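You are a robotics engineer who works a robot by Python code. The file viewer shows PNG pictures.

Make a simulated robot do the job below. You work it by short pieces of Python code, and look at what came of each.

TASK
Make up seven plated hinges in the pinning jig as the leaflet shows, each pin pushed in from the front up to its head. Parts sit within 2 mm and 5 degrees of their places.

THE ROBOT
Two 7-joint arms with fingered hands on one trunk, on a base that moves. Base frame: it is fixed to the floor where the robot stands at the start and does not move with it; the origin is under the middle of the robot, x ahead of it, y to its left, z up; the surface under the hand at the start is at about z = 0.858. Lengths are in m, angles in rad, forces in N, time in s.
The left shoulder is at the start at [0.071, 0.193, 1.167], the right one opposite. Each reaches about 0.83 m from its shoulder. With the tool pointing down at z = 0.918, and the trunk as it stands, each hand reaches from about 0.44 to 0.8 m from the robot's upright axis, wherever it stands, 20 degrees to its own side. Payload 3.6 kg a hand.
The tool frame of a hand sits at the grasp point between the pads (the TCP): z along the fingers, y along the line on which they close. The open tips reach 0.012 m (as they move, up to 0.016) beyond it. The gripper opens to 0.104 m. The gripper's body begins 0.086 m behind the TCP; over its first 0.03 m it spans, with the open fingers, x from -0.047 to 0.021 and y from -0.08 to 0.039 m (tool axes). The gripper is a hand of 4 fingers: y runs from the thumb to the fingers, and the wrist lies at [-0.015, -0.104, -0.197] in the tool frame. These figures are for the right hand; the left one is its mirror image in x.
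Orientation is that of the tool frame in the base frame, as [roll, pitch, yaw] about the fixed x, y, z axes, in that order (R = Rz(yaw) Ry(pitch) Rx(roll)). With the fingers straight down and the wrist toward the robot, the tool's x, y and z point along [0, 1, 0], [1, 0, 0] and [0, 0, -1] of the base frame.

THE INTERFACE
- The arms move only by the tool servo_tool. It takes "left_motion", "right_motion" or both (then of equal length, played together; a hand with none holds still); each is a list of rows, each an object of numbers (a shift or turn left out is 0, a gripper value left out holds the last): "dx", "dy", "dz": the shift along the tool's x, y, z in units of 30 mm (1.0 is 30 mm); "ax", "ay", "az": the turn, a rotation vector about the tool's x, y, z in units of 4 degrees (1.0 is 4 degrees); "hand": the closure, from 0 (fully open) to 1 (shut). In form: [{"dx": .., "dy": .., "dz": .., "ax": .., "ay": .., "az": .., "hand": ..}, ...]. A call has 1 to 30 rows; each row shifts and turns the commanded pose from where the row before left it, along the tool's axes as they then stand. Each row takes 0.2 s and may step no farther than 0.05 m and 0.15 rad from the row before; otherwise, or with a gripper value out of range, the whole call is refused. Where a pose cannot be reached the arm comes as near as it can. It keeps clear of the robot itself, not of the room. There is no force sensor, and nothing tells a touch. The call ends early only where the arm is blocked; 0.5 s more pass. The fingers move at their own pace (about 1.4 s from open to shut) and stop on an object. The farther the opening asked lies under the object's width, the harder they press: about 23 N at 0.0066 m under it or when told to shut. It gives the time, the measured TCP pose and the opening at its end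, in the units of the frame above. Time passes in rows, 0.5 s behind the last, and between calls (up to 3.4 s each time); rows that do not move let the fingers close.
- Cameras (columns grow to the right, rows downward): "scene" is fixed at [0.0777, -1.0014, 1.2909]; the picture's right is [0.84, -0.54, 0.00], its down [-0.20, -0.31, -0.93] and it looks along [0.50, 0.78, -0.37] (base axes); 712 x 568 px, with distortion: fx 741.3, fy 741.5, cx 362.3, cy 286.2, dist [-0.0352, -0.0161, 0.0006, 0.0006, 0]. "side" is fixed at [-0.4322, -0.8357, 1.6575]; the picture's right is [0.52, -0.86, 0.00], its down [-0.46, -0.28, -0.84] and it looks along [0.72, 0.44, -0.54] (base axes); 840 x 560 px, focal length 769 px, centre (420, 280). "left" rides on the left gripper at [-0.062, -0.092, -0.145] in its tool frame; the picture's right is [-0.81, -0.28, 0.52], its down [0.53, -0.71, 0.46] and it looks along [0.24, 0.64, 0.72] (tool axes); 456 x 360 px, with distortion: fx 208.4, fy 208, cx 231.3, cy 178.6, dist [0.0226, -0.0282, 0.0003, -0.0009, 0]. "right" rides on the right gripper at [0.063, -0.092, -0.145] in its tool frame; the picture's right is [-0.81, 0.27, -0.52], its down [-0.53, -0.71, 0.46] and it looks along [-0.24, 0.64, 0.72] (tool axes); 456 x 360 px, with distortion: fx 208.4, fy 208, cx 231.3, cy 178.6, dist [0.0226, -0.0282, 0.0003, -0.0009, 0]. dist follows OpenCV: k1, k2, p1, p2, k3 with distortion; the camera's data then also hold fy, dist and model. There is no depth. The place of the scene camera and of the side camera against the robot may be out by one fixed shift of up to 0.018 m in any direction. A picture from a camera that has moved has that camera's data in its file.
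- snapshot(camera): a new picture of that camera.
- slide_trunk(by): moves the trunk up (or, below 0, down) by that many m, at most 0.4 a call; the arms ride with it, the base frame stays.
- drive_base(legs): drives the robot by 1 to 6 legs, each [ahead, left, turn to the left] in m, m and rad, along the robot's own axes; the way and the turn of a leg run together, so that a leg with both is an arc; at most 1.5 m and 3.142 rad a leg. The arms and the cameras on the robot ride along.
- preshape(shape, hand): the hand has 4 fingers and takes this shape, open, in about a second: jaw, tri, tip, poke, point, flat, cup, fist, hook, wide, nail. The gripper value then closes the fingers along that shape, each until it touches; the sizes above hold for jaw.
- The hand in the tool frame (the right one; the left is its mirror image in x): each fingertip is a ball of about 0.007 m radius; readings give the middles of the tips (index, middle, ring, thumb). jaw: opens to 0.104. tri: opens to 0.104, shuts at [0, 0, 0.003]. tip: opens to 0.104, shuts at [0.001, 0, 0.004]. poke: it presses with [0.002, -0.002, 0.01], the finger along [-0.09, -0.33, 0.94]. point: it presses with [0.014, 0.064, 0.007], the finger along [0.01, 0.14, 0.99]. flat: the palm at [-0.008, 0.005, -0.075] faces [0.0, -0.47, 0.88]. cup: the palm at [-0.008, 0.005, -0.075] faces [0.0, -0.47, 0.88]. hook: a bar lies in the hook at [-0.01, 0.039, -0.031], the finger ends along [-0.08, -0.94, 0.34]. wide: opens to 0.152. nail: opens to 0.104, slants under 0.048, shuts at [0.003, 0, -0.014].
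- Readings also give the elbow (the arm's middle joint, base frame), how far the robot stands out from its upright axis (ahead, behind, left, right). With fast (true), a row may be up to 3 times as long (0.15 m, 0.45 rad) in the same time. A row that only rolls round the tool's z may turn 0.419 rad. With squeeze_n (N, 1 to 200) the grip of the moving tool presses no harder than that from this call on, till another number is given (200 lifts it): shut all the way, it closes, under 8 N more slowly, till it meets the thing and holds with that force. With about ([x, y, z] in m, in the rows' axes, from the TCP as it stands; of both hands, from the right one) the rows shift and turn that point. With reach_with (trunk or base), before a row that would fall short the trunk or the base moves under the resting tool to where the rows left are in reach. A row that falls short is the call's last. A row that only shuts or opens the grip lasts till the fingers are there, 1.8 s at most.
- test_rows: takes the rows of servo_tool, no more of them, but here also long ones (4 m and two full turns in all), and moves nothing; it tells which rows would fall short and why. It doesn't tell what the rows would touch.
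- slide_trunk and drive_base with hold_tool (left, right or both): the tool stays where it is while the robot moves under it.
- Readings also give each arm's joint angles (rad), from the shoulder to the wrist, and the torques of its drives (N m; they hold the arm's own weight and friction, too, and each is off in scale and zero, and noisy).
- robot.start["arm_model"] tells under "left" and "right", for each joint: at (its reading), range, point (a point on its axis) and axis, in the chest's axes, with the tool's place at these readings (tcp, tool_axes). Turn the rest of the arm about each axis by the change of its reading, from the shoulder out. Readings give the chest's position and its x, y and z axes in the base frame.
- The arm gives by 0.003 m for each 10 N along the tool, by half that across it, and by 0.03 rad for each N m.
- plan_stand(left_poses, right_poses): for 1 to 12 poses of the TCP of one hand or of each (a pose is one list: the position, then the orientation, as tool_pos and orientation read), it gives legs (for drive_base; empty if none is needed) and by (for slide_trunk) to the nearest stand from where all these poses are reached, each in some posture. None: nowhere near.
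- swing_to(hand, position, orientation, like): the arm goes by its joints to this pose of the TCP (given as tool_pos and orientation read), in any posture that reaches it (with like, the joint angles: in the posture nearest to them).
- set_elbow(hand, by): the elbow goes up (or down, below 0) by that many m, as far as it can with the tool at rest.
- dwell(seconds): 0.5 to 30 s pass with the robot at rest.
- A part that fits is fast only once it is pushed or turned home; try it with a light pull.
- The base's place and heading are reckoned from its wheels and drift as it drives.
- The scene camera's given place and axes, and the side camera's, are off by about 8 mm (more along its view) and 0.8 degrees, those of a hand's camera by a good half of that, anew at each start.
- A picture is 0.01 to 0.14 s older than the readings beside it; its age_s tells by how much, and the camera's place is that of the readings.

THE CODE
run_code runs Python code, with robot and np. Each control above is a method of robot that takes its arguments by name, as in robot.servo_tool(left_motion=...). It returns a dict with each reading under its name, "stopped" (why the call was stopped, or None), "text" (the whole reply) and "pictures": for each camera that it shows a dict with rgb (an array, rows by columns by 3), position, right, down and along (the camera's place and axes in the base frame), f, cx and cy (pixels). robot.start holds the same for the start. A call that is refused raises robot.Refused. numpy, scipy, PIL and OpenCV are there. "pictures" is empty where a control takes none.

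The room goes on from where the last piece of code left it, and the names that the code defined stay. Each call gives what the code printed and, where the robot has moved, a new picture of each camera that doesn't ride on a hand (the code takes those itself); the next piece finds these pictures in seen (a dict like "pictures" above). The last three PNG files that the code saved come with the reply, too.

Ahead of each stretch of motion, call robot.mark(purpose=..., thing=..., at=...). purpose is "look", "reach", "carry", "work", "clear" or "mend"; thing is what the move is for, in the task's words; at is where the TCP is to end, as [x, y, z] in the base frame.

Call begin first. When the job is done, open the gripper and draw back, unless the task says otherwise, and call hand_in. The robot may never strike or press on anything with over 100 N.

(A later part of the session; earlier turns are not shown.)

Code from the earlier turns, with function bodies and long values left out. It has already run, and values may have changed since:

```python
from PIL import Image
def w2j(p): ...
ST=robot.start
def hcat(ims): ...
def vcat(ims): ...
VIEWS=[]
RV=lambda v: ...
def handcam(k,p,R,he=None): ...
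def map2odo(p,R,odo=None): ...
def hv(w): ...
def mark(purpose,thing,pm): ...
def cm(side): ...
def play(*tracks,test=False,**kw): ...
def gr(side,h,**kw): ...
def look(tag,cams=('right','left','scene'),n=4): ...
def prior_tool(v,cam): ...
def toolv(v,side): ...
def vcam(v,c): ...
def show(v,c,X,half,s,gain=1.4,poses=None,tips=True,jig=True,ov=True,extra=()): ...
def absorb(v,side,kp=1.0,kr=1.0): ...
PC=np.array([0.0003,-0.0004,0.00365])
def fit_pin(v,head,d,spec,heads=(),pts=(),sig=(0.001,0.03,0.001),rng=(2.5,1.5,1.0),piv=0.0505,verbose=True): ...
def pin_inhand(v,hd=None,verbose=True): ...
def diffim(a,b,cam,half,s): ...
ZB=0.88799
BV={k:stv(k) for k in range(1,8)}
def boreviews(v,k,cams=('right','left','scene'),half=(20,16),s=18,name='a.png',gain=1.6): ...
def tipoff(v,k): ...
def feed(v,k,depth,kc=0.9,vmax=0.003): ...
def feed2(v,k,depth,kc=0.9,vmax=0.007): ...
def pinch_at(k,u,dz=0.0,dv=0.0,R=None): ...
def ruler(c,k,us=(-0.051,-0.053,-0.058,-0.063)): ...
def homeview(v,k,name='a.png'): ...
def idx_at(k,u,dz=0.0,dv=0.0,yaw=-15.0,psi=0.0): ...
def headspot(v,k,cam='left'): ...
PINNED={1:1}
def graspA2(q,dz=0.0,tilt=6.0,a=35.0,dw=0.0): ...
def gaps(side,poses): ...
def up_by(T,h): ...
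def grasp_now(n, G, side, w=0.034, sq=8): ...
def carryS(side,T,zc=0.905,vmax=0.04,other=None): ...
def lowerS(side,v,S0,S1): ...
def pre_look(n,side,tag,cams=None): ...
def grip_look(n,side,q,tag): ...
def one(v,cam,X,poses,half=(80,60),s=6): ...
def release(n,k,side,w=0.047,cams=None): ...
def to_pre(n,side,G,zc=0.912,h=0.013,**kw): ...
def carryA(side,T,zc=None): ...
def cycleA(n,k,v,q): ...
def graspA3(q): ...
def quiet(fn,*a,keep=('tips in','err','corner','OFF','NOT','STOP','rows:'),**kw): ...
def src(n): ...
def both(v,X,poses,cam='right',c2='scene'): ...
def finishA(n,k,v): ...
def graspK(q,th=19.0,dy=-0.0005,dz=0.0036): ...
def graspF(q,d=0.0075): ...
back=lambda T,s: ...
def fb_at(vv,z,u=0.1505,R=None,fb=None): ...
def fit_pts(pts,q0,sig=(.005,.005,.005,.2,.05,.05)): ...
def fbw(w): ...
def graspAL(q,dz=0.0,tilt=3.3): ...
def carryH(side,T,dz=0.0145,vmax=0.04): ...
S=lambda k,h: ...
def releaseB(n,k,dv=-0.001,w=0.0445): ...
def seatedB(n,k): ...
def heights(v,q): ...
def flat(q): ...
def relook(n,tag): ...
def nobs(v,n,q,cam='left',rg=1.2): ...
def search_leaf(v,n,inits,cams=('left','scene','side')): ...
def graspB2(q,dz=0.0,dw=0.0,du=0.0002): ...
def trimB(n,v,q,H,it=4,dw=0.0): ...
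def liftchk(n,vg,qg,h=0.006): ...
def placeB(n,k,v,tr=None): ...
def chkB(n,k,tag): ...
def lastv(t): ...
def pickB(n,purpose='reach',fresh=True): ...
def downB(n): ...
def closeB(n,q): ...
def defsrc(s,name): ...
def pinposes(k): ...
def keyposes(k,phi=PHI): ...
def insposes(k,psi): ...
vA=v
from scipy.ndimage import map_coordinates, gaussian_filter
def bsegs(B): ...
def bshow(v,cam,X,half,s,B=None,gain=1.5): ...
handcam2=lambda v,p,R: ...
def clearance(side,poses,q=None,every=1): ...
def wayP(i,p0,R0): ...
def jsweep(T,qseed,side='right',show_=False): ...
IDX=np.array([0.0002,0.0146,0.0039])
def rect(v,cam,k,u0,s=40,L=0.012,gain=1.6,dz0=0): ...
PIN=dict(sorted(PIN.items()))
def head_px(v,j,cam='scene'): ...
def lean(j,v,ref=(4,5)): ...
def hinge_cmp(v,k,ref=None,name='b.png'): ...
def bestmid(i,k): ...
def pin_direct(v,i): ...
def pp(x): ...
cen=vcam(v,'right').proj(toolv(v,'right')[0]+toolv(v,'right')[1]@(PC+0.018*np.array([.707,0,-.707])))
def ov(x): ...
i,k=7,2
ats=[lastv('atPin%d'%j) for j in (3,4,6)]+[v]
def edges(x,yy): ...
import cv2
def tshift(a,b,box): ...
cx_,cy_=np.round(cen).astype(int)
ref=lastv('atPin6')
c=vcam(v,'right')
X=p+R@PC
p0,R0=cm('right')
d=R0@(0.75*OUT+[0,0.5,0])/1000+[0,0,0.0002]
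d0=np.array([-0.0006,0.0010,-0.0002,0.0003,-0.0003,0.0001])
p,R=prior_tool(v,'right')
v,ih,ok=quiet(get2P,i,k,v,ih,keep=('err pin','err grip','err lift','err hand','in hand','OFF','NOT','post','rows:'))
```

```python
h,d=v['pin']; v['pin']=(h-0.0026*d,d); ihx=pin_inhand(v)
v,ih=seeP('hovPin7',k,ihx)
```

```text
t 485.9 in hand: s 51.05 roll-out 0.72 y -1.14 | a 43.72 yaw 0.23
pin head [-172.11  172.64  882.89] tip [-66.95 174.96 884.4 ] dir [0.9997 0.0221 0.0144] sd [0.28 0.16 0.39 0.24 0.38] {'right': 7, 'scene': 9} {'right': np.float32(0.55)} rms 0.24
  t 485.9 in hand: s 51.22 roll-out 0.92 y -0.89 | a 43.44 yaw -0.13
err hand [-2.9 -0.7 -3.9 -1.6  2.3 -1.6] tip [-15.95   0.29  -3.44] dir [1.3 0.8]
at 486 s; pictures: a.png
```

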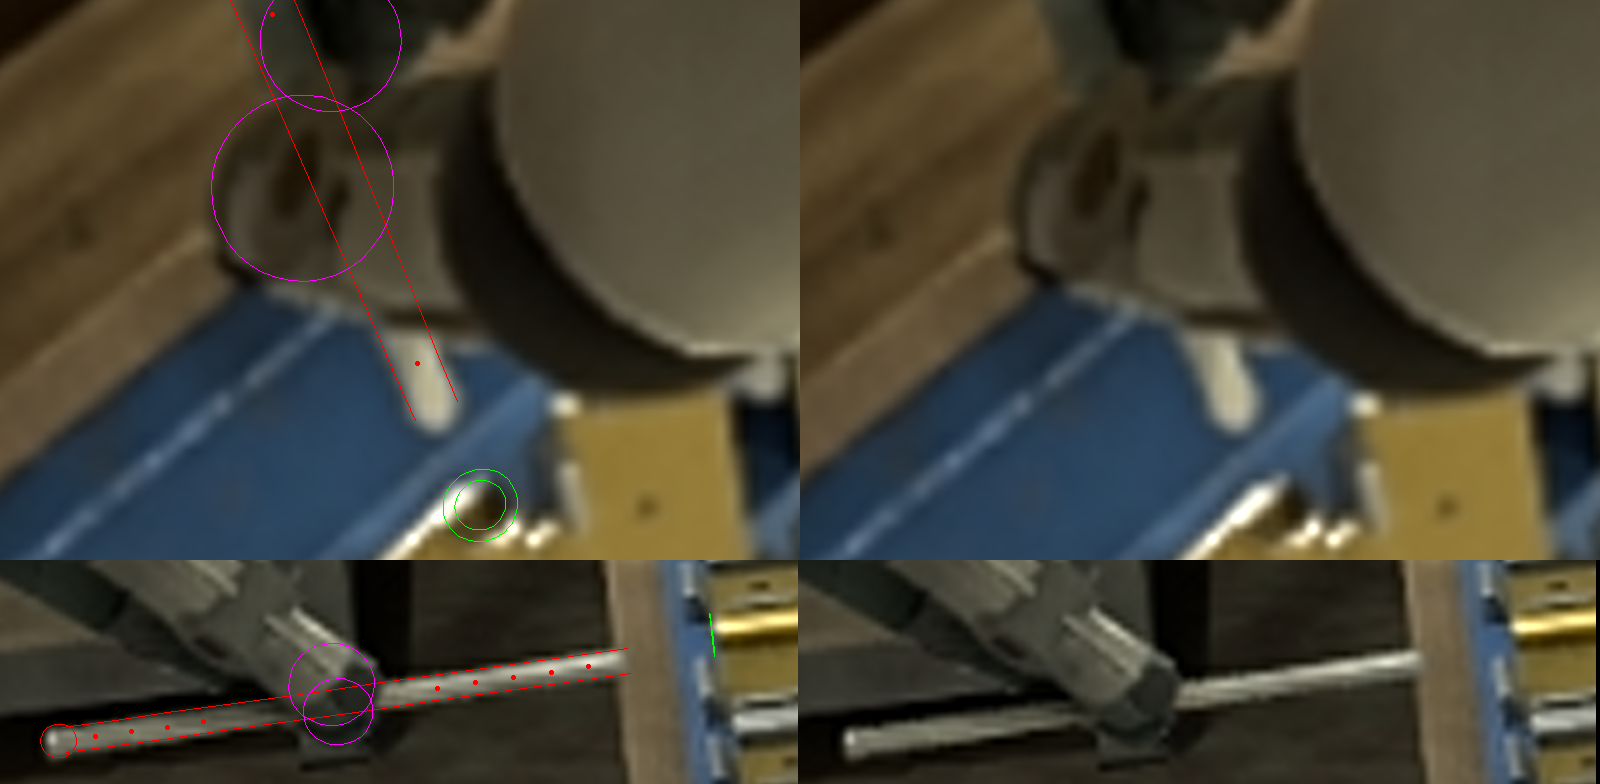

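```python
v,ih,ok=quiet(enterP,i,k,v,ih,keep=('err','in hand','OFF')); print(ok, np.round(v['pin'][0]*1000,1))
```

```text
t 486.9 in hand: s 51.34 roll-out 0.89 y -0.95 | a 43.51 yaw -0.17
err hand [-0.7  1.1  0.4 -3.3 -2.9 -0.1] tip [-3.84  0.98  0.58] dir [-0.1  0.1]
  t 487.9 in hand: s 51.55 roll-out 0.77 y -1.02 | a 43.69 yaw -0.35
err hand [-0.7  1.5  0.1 -2.5 -3.4  0.3] tip [ 6.79  0.29 -0.1 ] dir [-0.3  0.1]
  t 489.3 in hand: s 50.39 roll-out 0.34 y -1.44 | a 44.67 yaw -0.31
err hand [ 0.2  1.7  1.5 -2.6 -4.   2.3] tip [38.08 -0.39  1.24] dir [-0.7 -0.7]
True [-118.1  175.4  890.5]
at 489 s; pictures: scene, side, b.png, a.png
```

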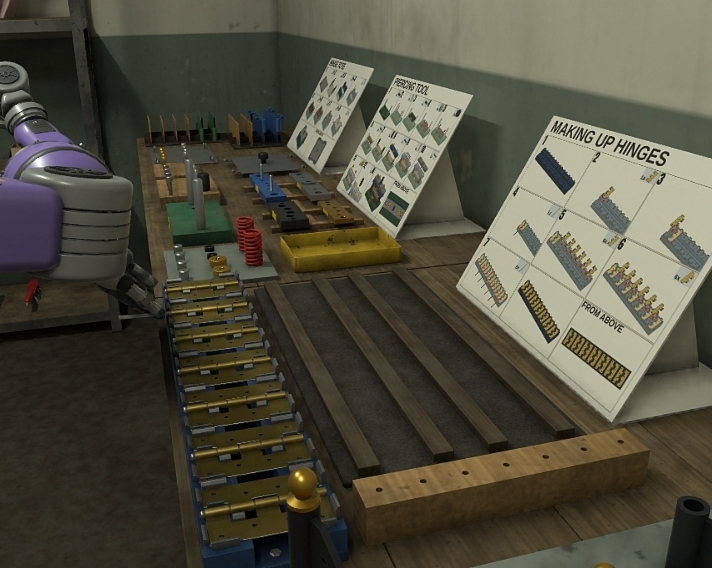

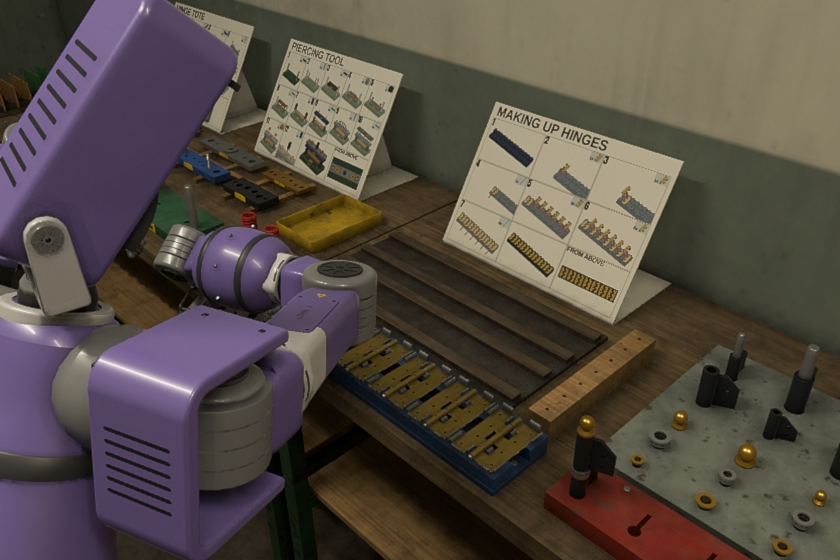

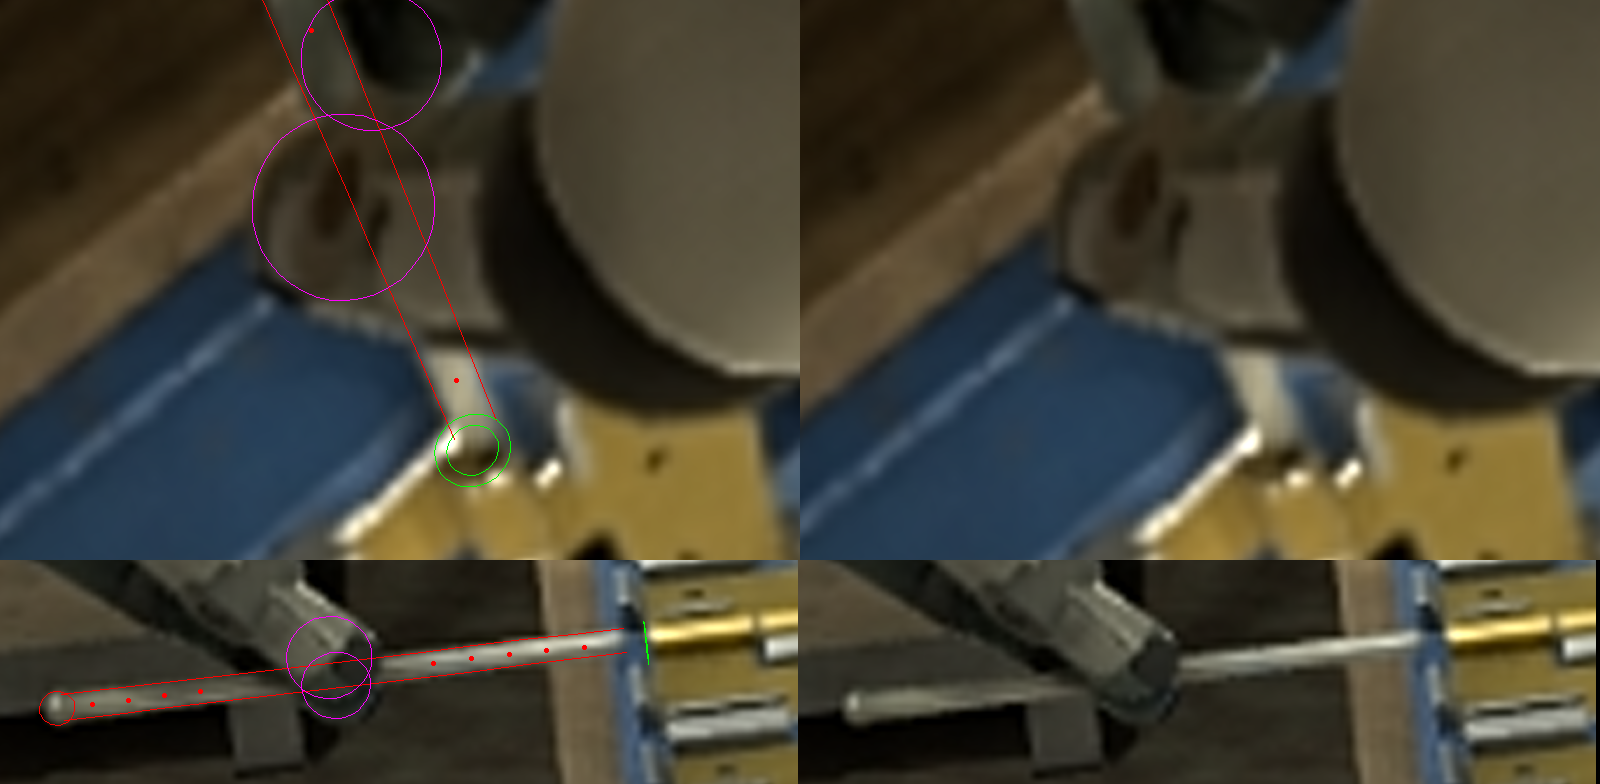

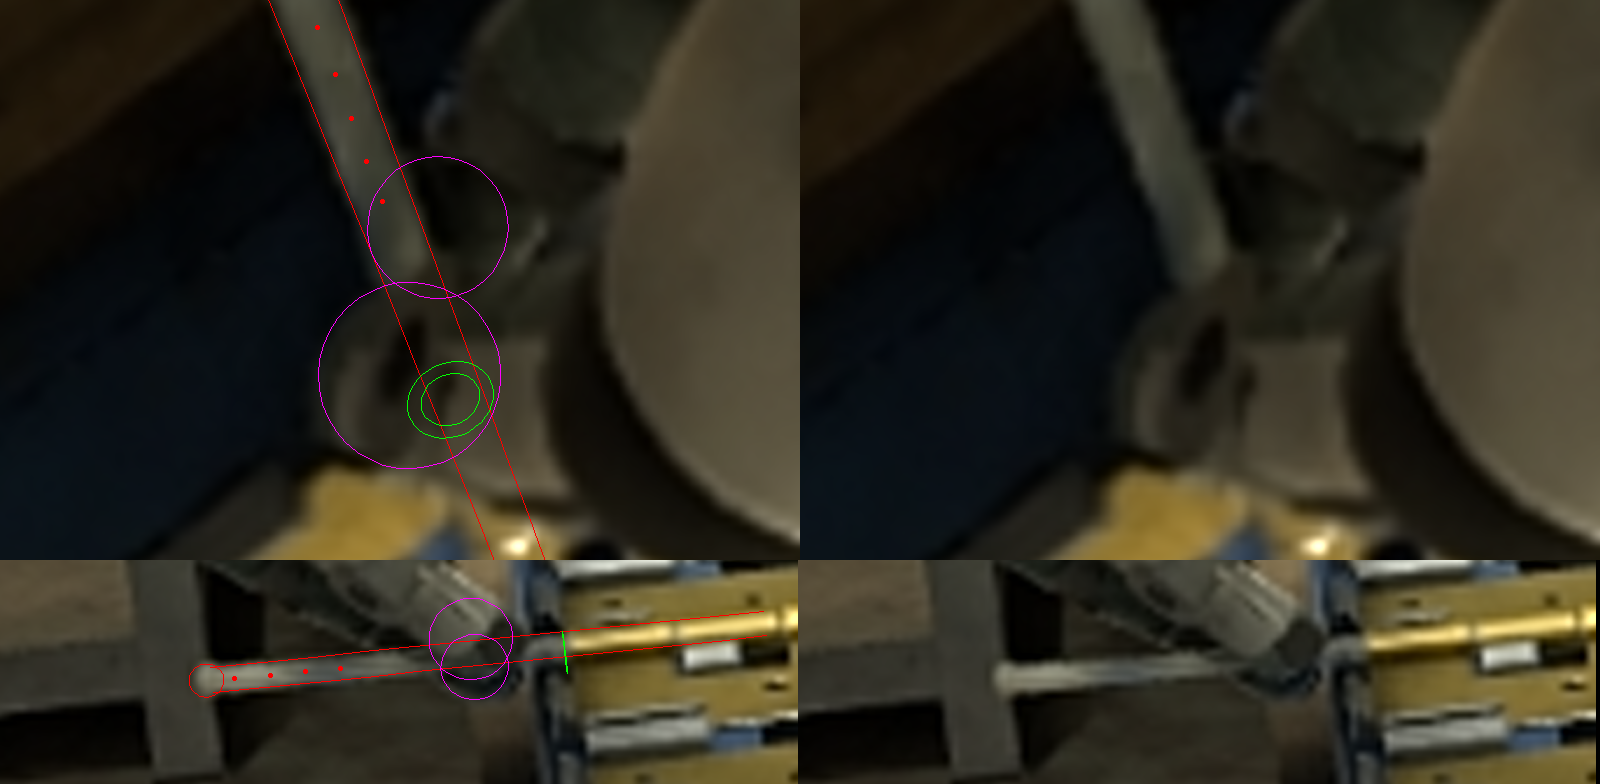

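```python
v=quiet(behindP,i,k,v,keep=('err','OFF'))
h,d=v['pin']; p,R=toolv(v,'right'); X=p+R@IDX
print(np.round((h-[0,BV[k],ZB])*1000,1),np.round((X-h)*1000,1))
```

```text
err behind head [-118.1   -0.3   -2.4] index [-132.2   -0.2   -1.7] [ 0.5 15.1  3.7] width 0.0145
[-118.1   -0.3   -2.4] [-14.1   0.1   0.7]
at 492 s; pictures: scene, side, a.png
```

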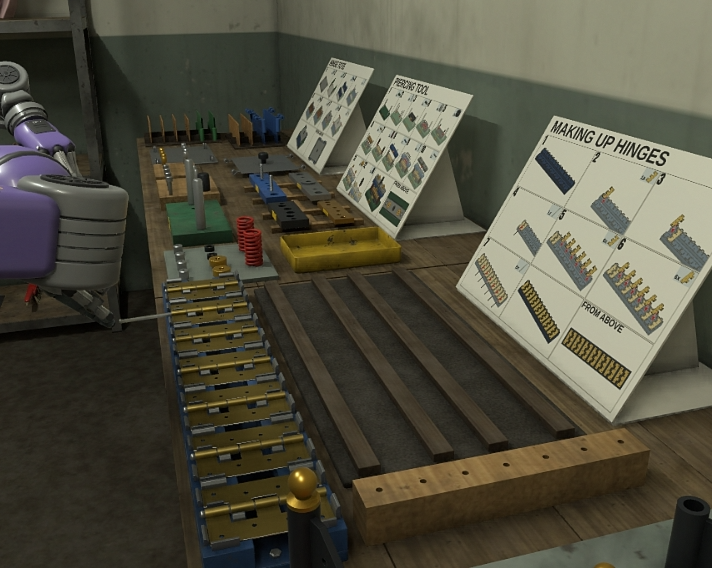

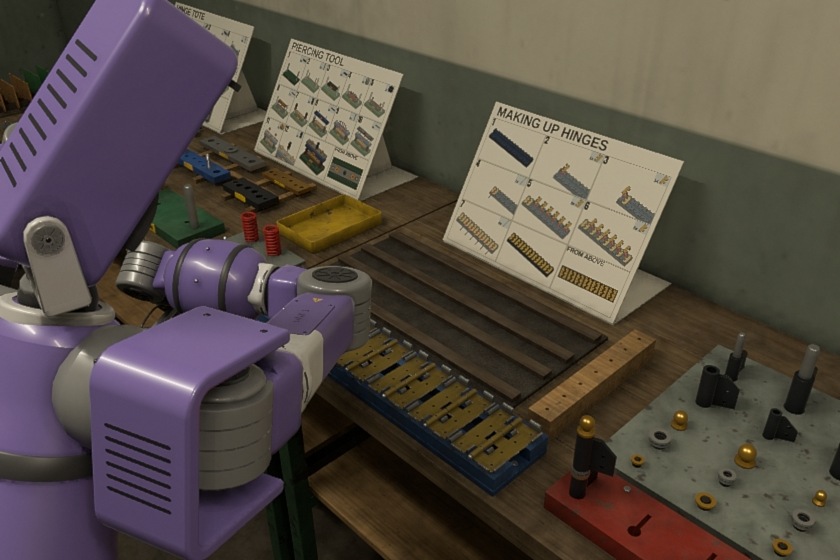

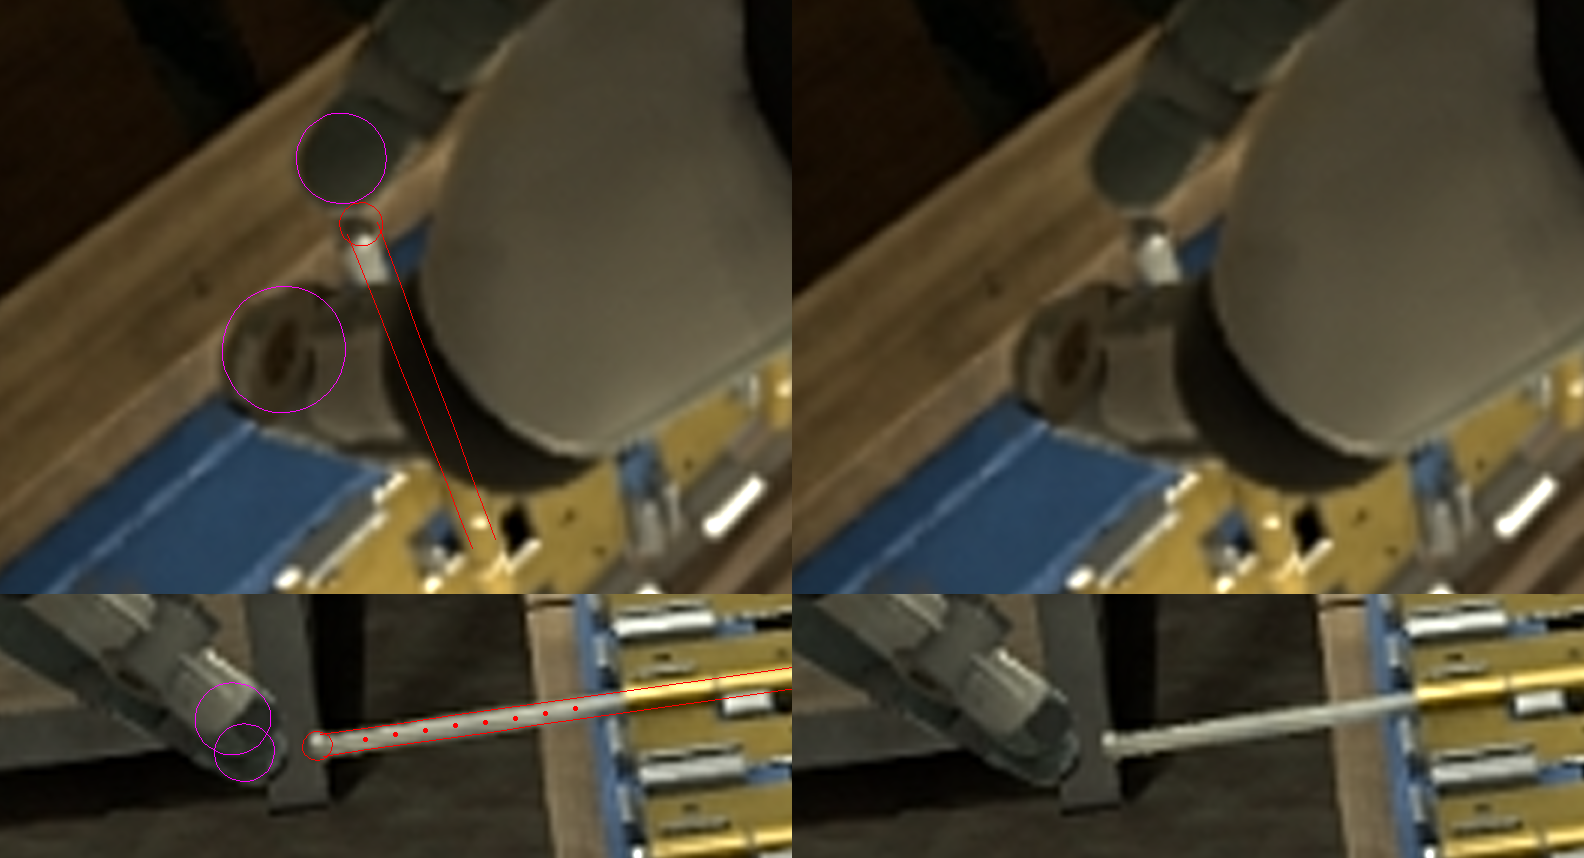

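```python
v=quiet(pushP,i,k,v,keep=('err','OFF')); print(headpos(v,k,-0.0645,rg=0.0065))
```

```text
err pushPin7 index [-75.9   1.4   1.2] lag [-1.4  1.4  0.7] [19.82, -1.87, 8.56, 1.57, -0.61, -0.3, -0.15]
(np.float64(-58.0), 75)
at 494 s; pictures: scene, side, a.png
```

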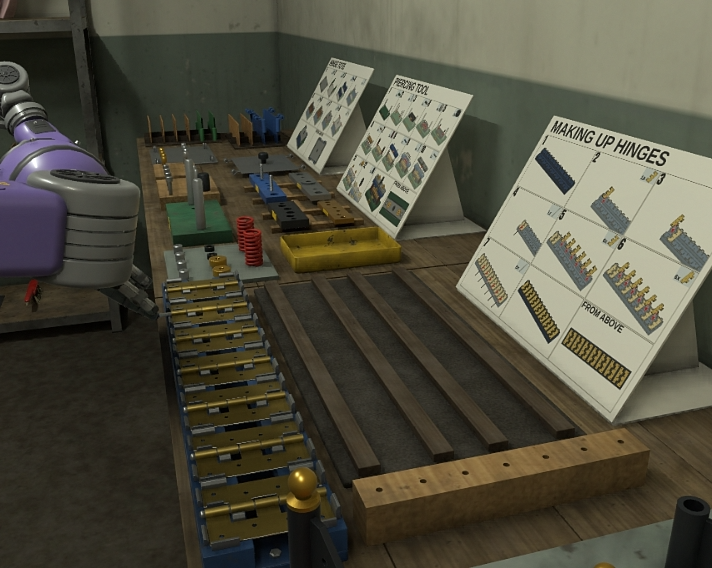

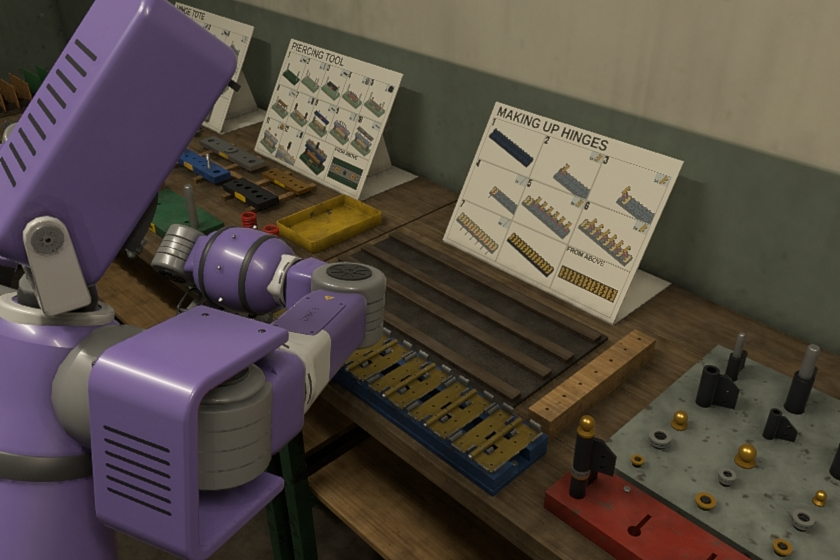

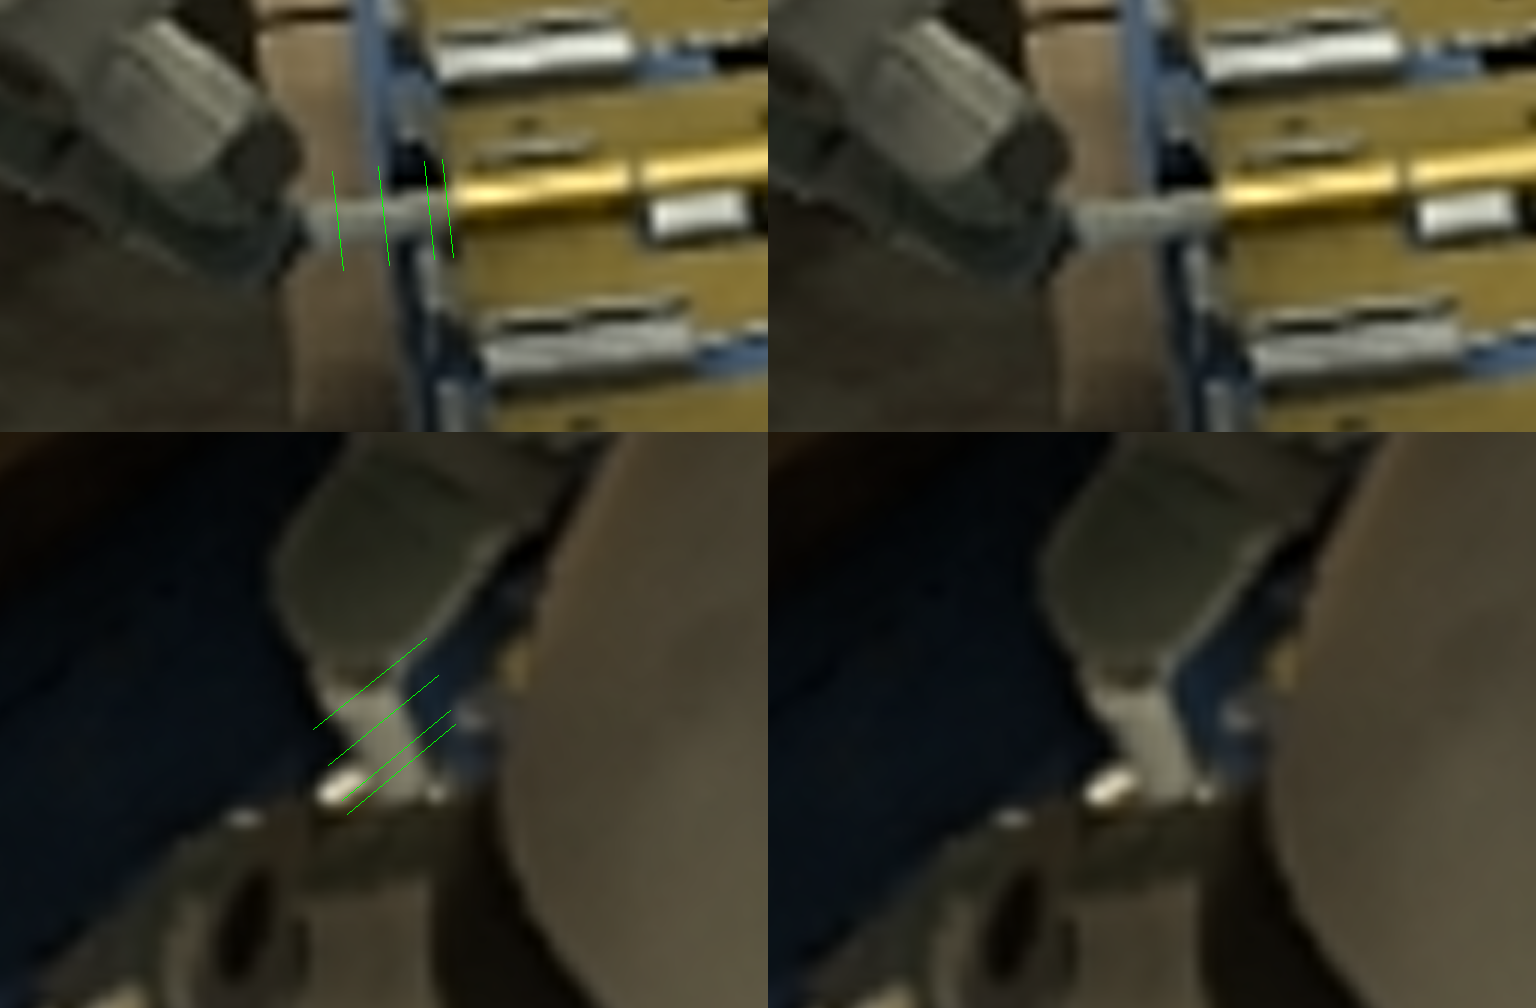

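```python
v=quiet(homeP,i,k,v,u=-0.0603,dz=0.0040,keep=('err','OFF'))
```

```text
err homePin7 index [-60.6   0.    4.3] lag [-0.3 -0.3  0.3] [19.97, -2.16, 8.38, 1.2, -0.7, -0.09, -0.13]
at 495 s; pictures: scene, side, a.png
```

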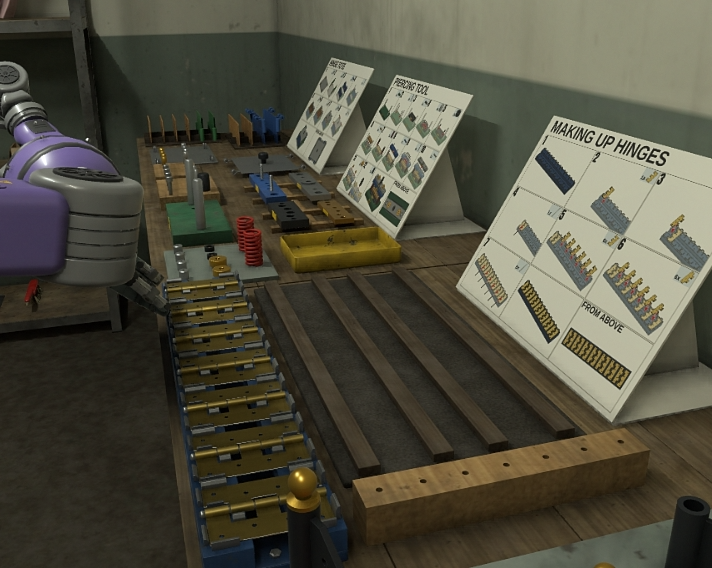

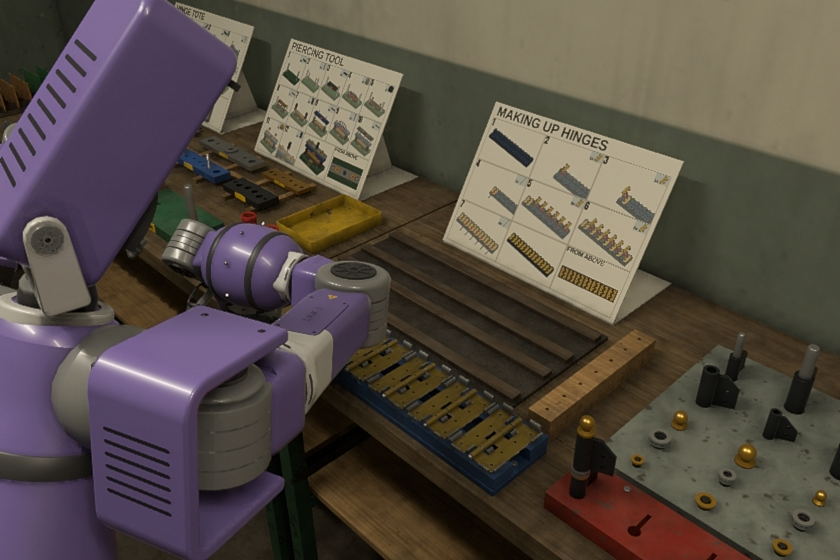

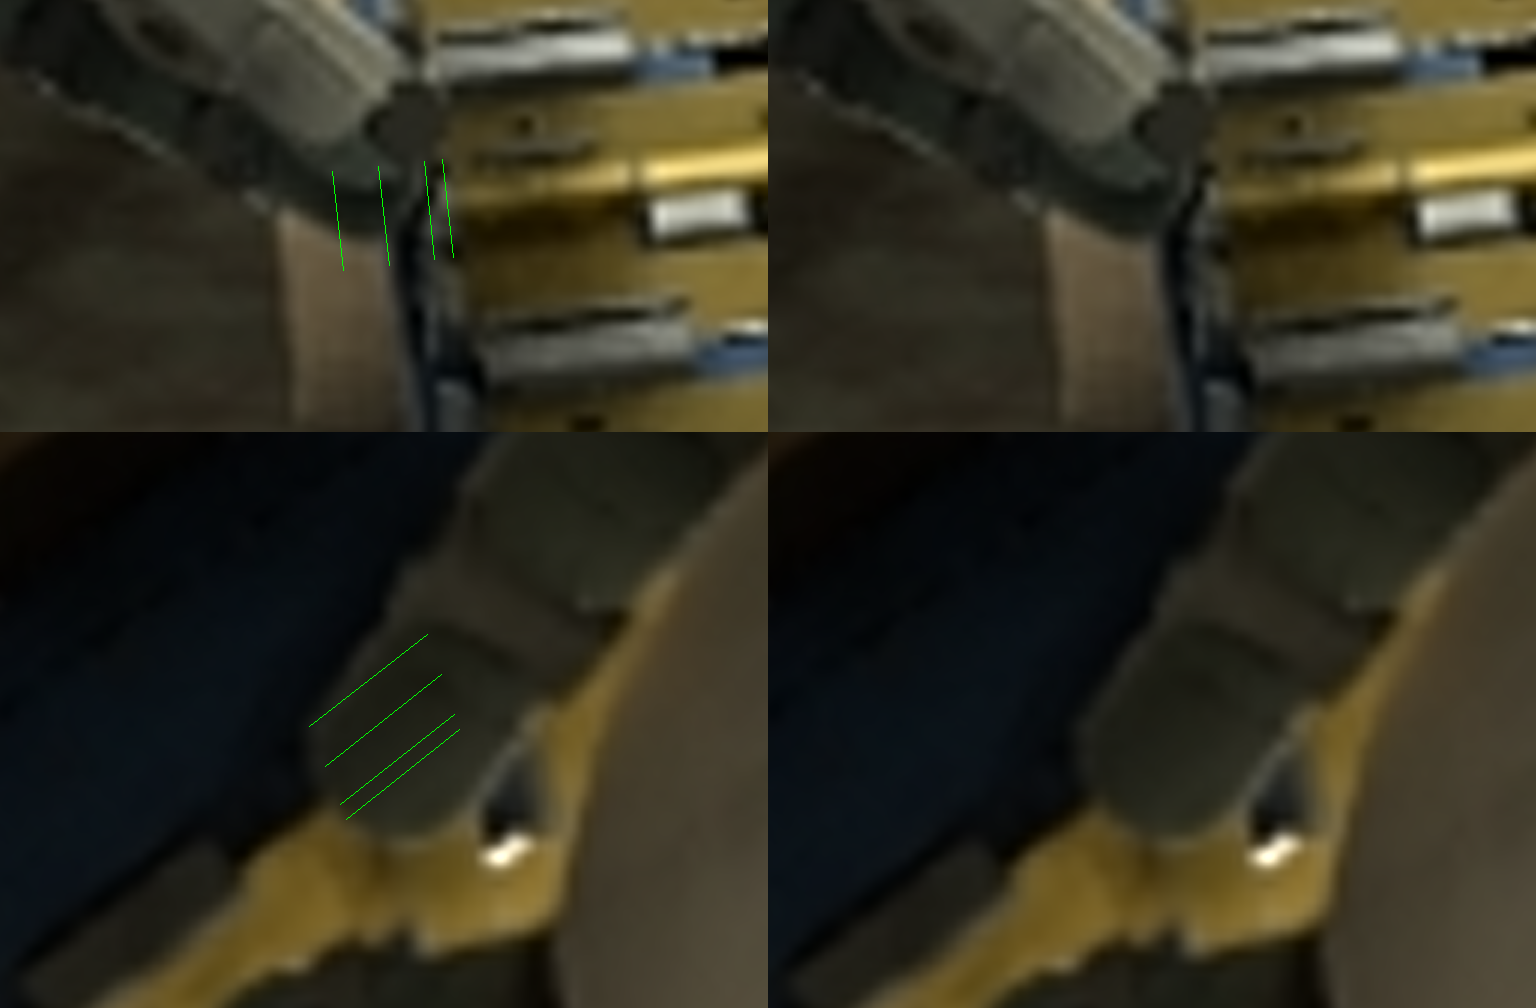

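```python
PINNED[2]=7
absorb(v,'right',0.8,[.3,.3,.3]); p0,R0=cm('right'); E=np.array([-0.165,0.125,0.975])
a=plan2([(p0,R0),(p0+[-0.018,0,0.004],R0),(np.array([-0.115,p0[1]-0.01,0.925]),R0),(E,R0)],vmax=0.035,acc=0.010,blend=0.006,vstart=0.005,vend=0.006)
print(len(a),[np.round(x[0]*1000).tolist() for x in a])
print('wrist',np.round(E+R0@[-0.015,-0.104,-0.197],3),'cam',np.round(E+R0@[0.063,-0.092,-0.145],3),'open tips',np.round(R0@[0,0.06,0],3))
print('left',np.round(cm('left')[0],3),np.round(cm('left')[0]+cm('left')[1]@[0.015,-0.104,-0.197],3),np.round(w2j(np.array(ST['left_elbow'])),3))
tr=('right',[map2odo(*x) for x in a],{3:0.0})
print(clearance('right',tr[1])); r=play(tr,test=True)
```

```text
7 [[-71.0, 164.0, 905.0], [-87.0, 162.0, 910.0], [-108.0, 156.0, 922.0], [-130.0, 145.0, 940.0], [-147.0, 135.0, 957.0], [-159.0, 129.0, 969.0], [-165.0, 125.0, 975.0]]
wrist [-0.29   0.128  1.16 ] cam [-0.31   0.085  1.078] open tips [-0.     0.049 -0.034]
left [-0.2    0.42   0.985] [-0.261  0.559  1.148] [-0.503  0.405  1.089]
{'arm_post': 247, 'margin': np.float64(0.31), 'err': np.float64(0.0), 'dq': np.float64(0.1), 'q': [2.2, -0.03, -1.71, 1.91, 1.11, -1.67, 0.29], 'elbow': [-0.12, -0.11, 1.21]}
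7 rows: every row is in reach
at 495 s; pictures: scene, side
```

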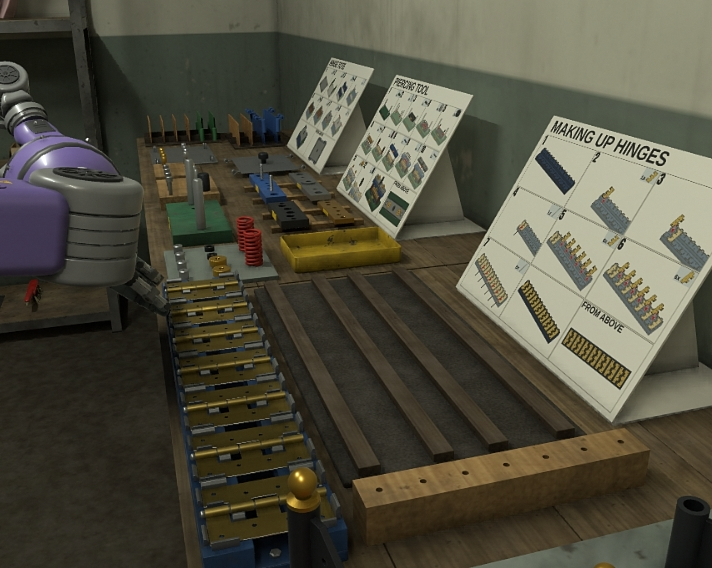

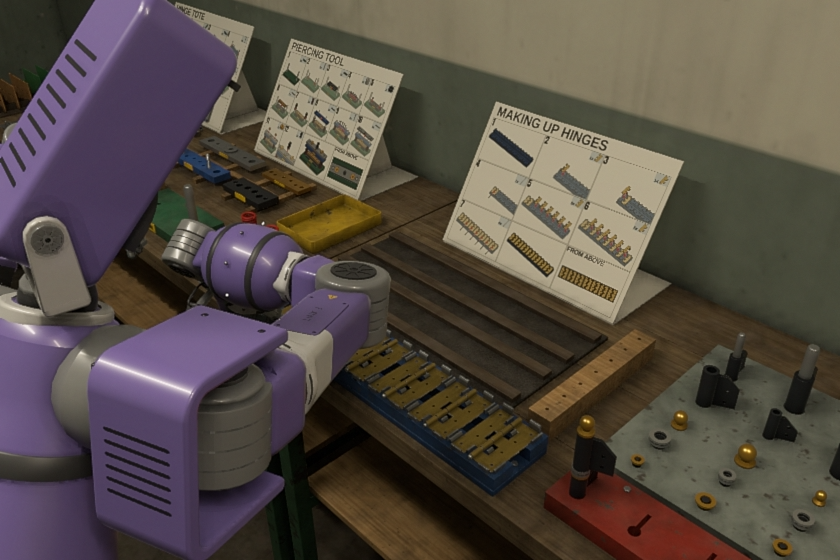

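```python
E=np.array([-0.138,0.165,0.990])
a=plan2([(p0,R0),(p0+[-0.018,0,0.004],R0),(np.array([-0.115,0.165,0.930]),R0),(E,R0)],vmax=0.035,acc=0.010,blend=0.006,vstart=0.005,vend=0.006)
tr=('right',[map2odo(*x) for x in a],{2:0.0})
r=play(tr,test=True)
if 'every row' in r['text']:
    mark('clear','pin',E); play(tr)
vF=look('final',('scene','side','right','left'),n=10)
print([ (kk,headpos(vF,kk,-0.055,rg=0.004)) for kk in range(1,8)])
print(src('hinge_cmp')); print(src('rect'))
print(ST['right_grip_width'],ST['left_grip_width'])
```

```text
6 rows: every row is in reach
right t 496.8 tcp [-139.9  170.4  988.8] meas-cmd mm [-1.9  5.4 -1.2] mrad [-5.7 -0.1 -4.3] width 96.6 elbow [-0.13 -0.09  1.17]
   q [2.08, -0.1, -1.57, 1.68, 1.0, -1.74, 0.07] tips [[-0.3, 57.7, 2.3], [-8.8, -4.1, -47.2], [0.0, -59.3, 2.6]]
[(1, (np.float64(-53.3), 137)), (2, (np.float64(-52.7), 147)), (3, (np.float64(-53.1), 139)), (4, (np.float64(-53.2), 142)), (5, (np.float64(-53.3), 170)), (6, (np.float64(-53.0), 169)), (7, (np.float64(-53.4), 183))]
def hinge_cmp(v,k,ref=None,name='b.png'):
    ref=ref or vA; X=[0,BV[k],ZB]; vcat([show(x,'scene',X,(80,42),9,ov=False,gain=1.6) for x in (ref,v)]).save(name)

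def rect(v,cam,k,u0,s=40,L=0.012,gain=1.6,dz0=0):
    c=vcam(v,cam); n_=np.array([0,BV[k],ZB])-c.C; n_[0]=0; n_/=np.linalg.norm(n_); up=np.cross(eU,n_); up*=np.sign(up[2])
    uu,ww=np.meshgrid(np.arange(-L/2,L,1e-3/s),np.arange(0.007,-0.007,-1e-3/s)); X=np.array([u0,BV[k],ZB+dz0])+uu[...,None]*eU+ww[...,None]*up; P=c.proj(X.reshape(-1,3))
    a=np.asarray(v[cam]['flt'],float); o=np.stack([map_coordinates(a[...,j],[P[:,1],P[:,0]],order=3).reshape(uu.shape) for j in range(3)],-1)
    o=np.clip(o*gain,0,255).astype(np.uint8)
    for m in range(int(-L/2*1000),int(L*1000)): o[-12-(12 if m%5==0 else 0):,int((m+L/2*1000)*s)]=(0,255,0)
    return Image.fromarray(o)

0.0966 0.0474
at 510 s; pictures: scene, side
```

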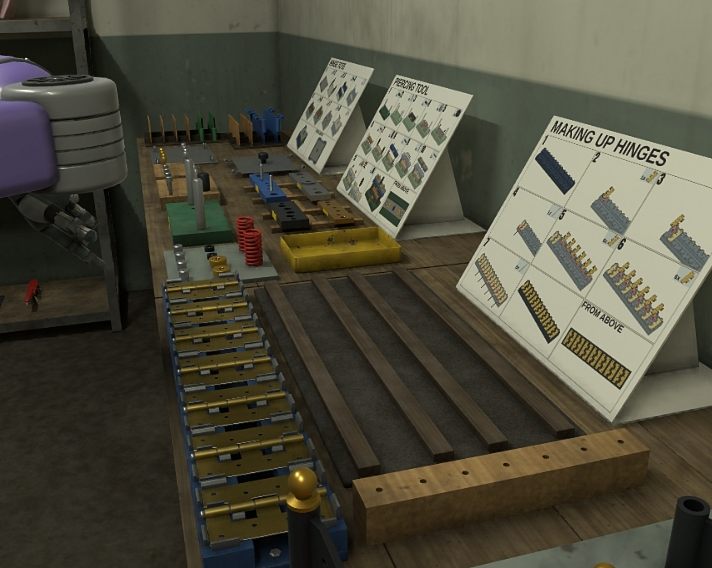

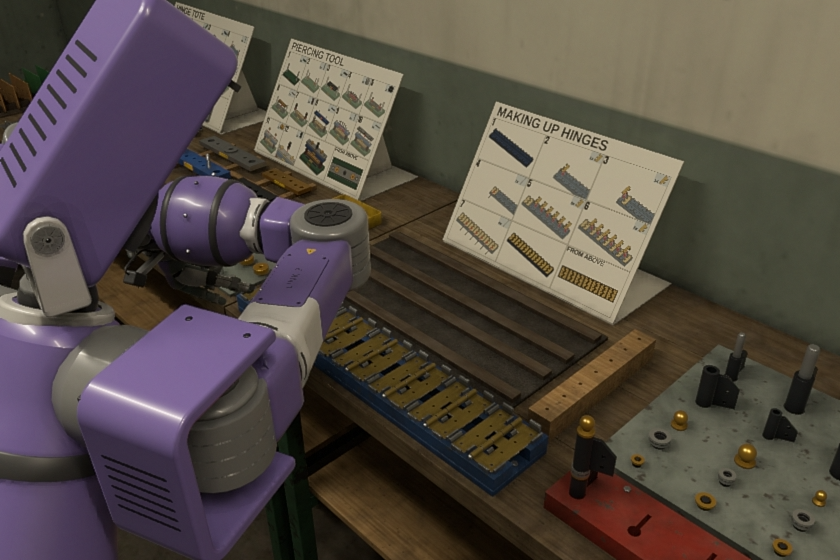

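```python
ims=[hcat([show(x,'scene',[0,BV[kk],ZB],(70,20 if kk<4 else 30),5.5,ov=False,gain=1.6) for x in (vA,vF)]) for kk in range(1,8)]
vcat(ims).save('a.png')
R_=[rect(vF,'scene',kk,-0.053,s=20,L=0.012) for kk in range(1,8)]
vcat([hcat(R_[:4]),hcat(R_[4:])]).save('b.png')
s0=robot.start['pictures']
print(list(s0))
def im(a): return Image.fromarray(np.clip(np.asarray(a,float)*1.25,0,255).astype(np.uint8))
vcat([hcat([im(s0['scene']['rgb']),im(vF['scene']['flt'])]),hcat([im(s0['side']['rgb']),im(vF['side']['flt'])])]).save('c.png')
```

```text
['scene', 'right', 'left', 'side']
at 510 s; pictures: a.png, b.png, c.png
```

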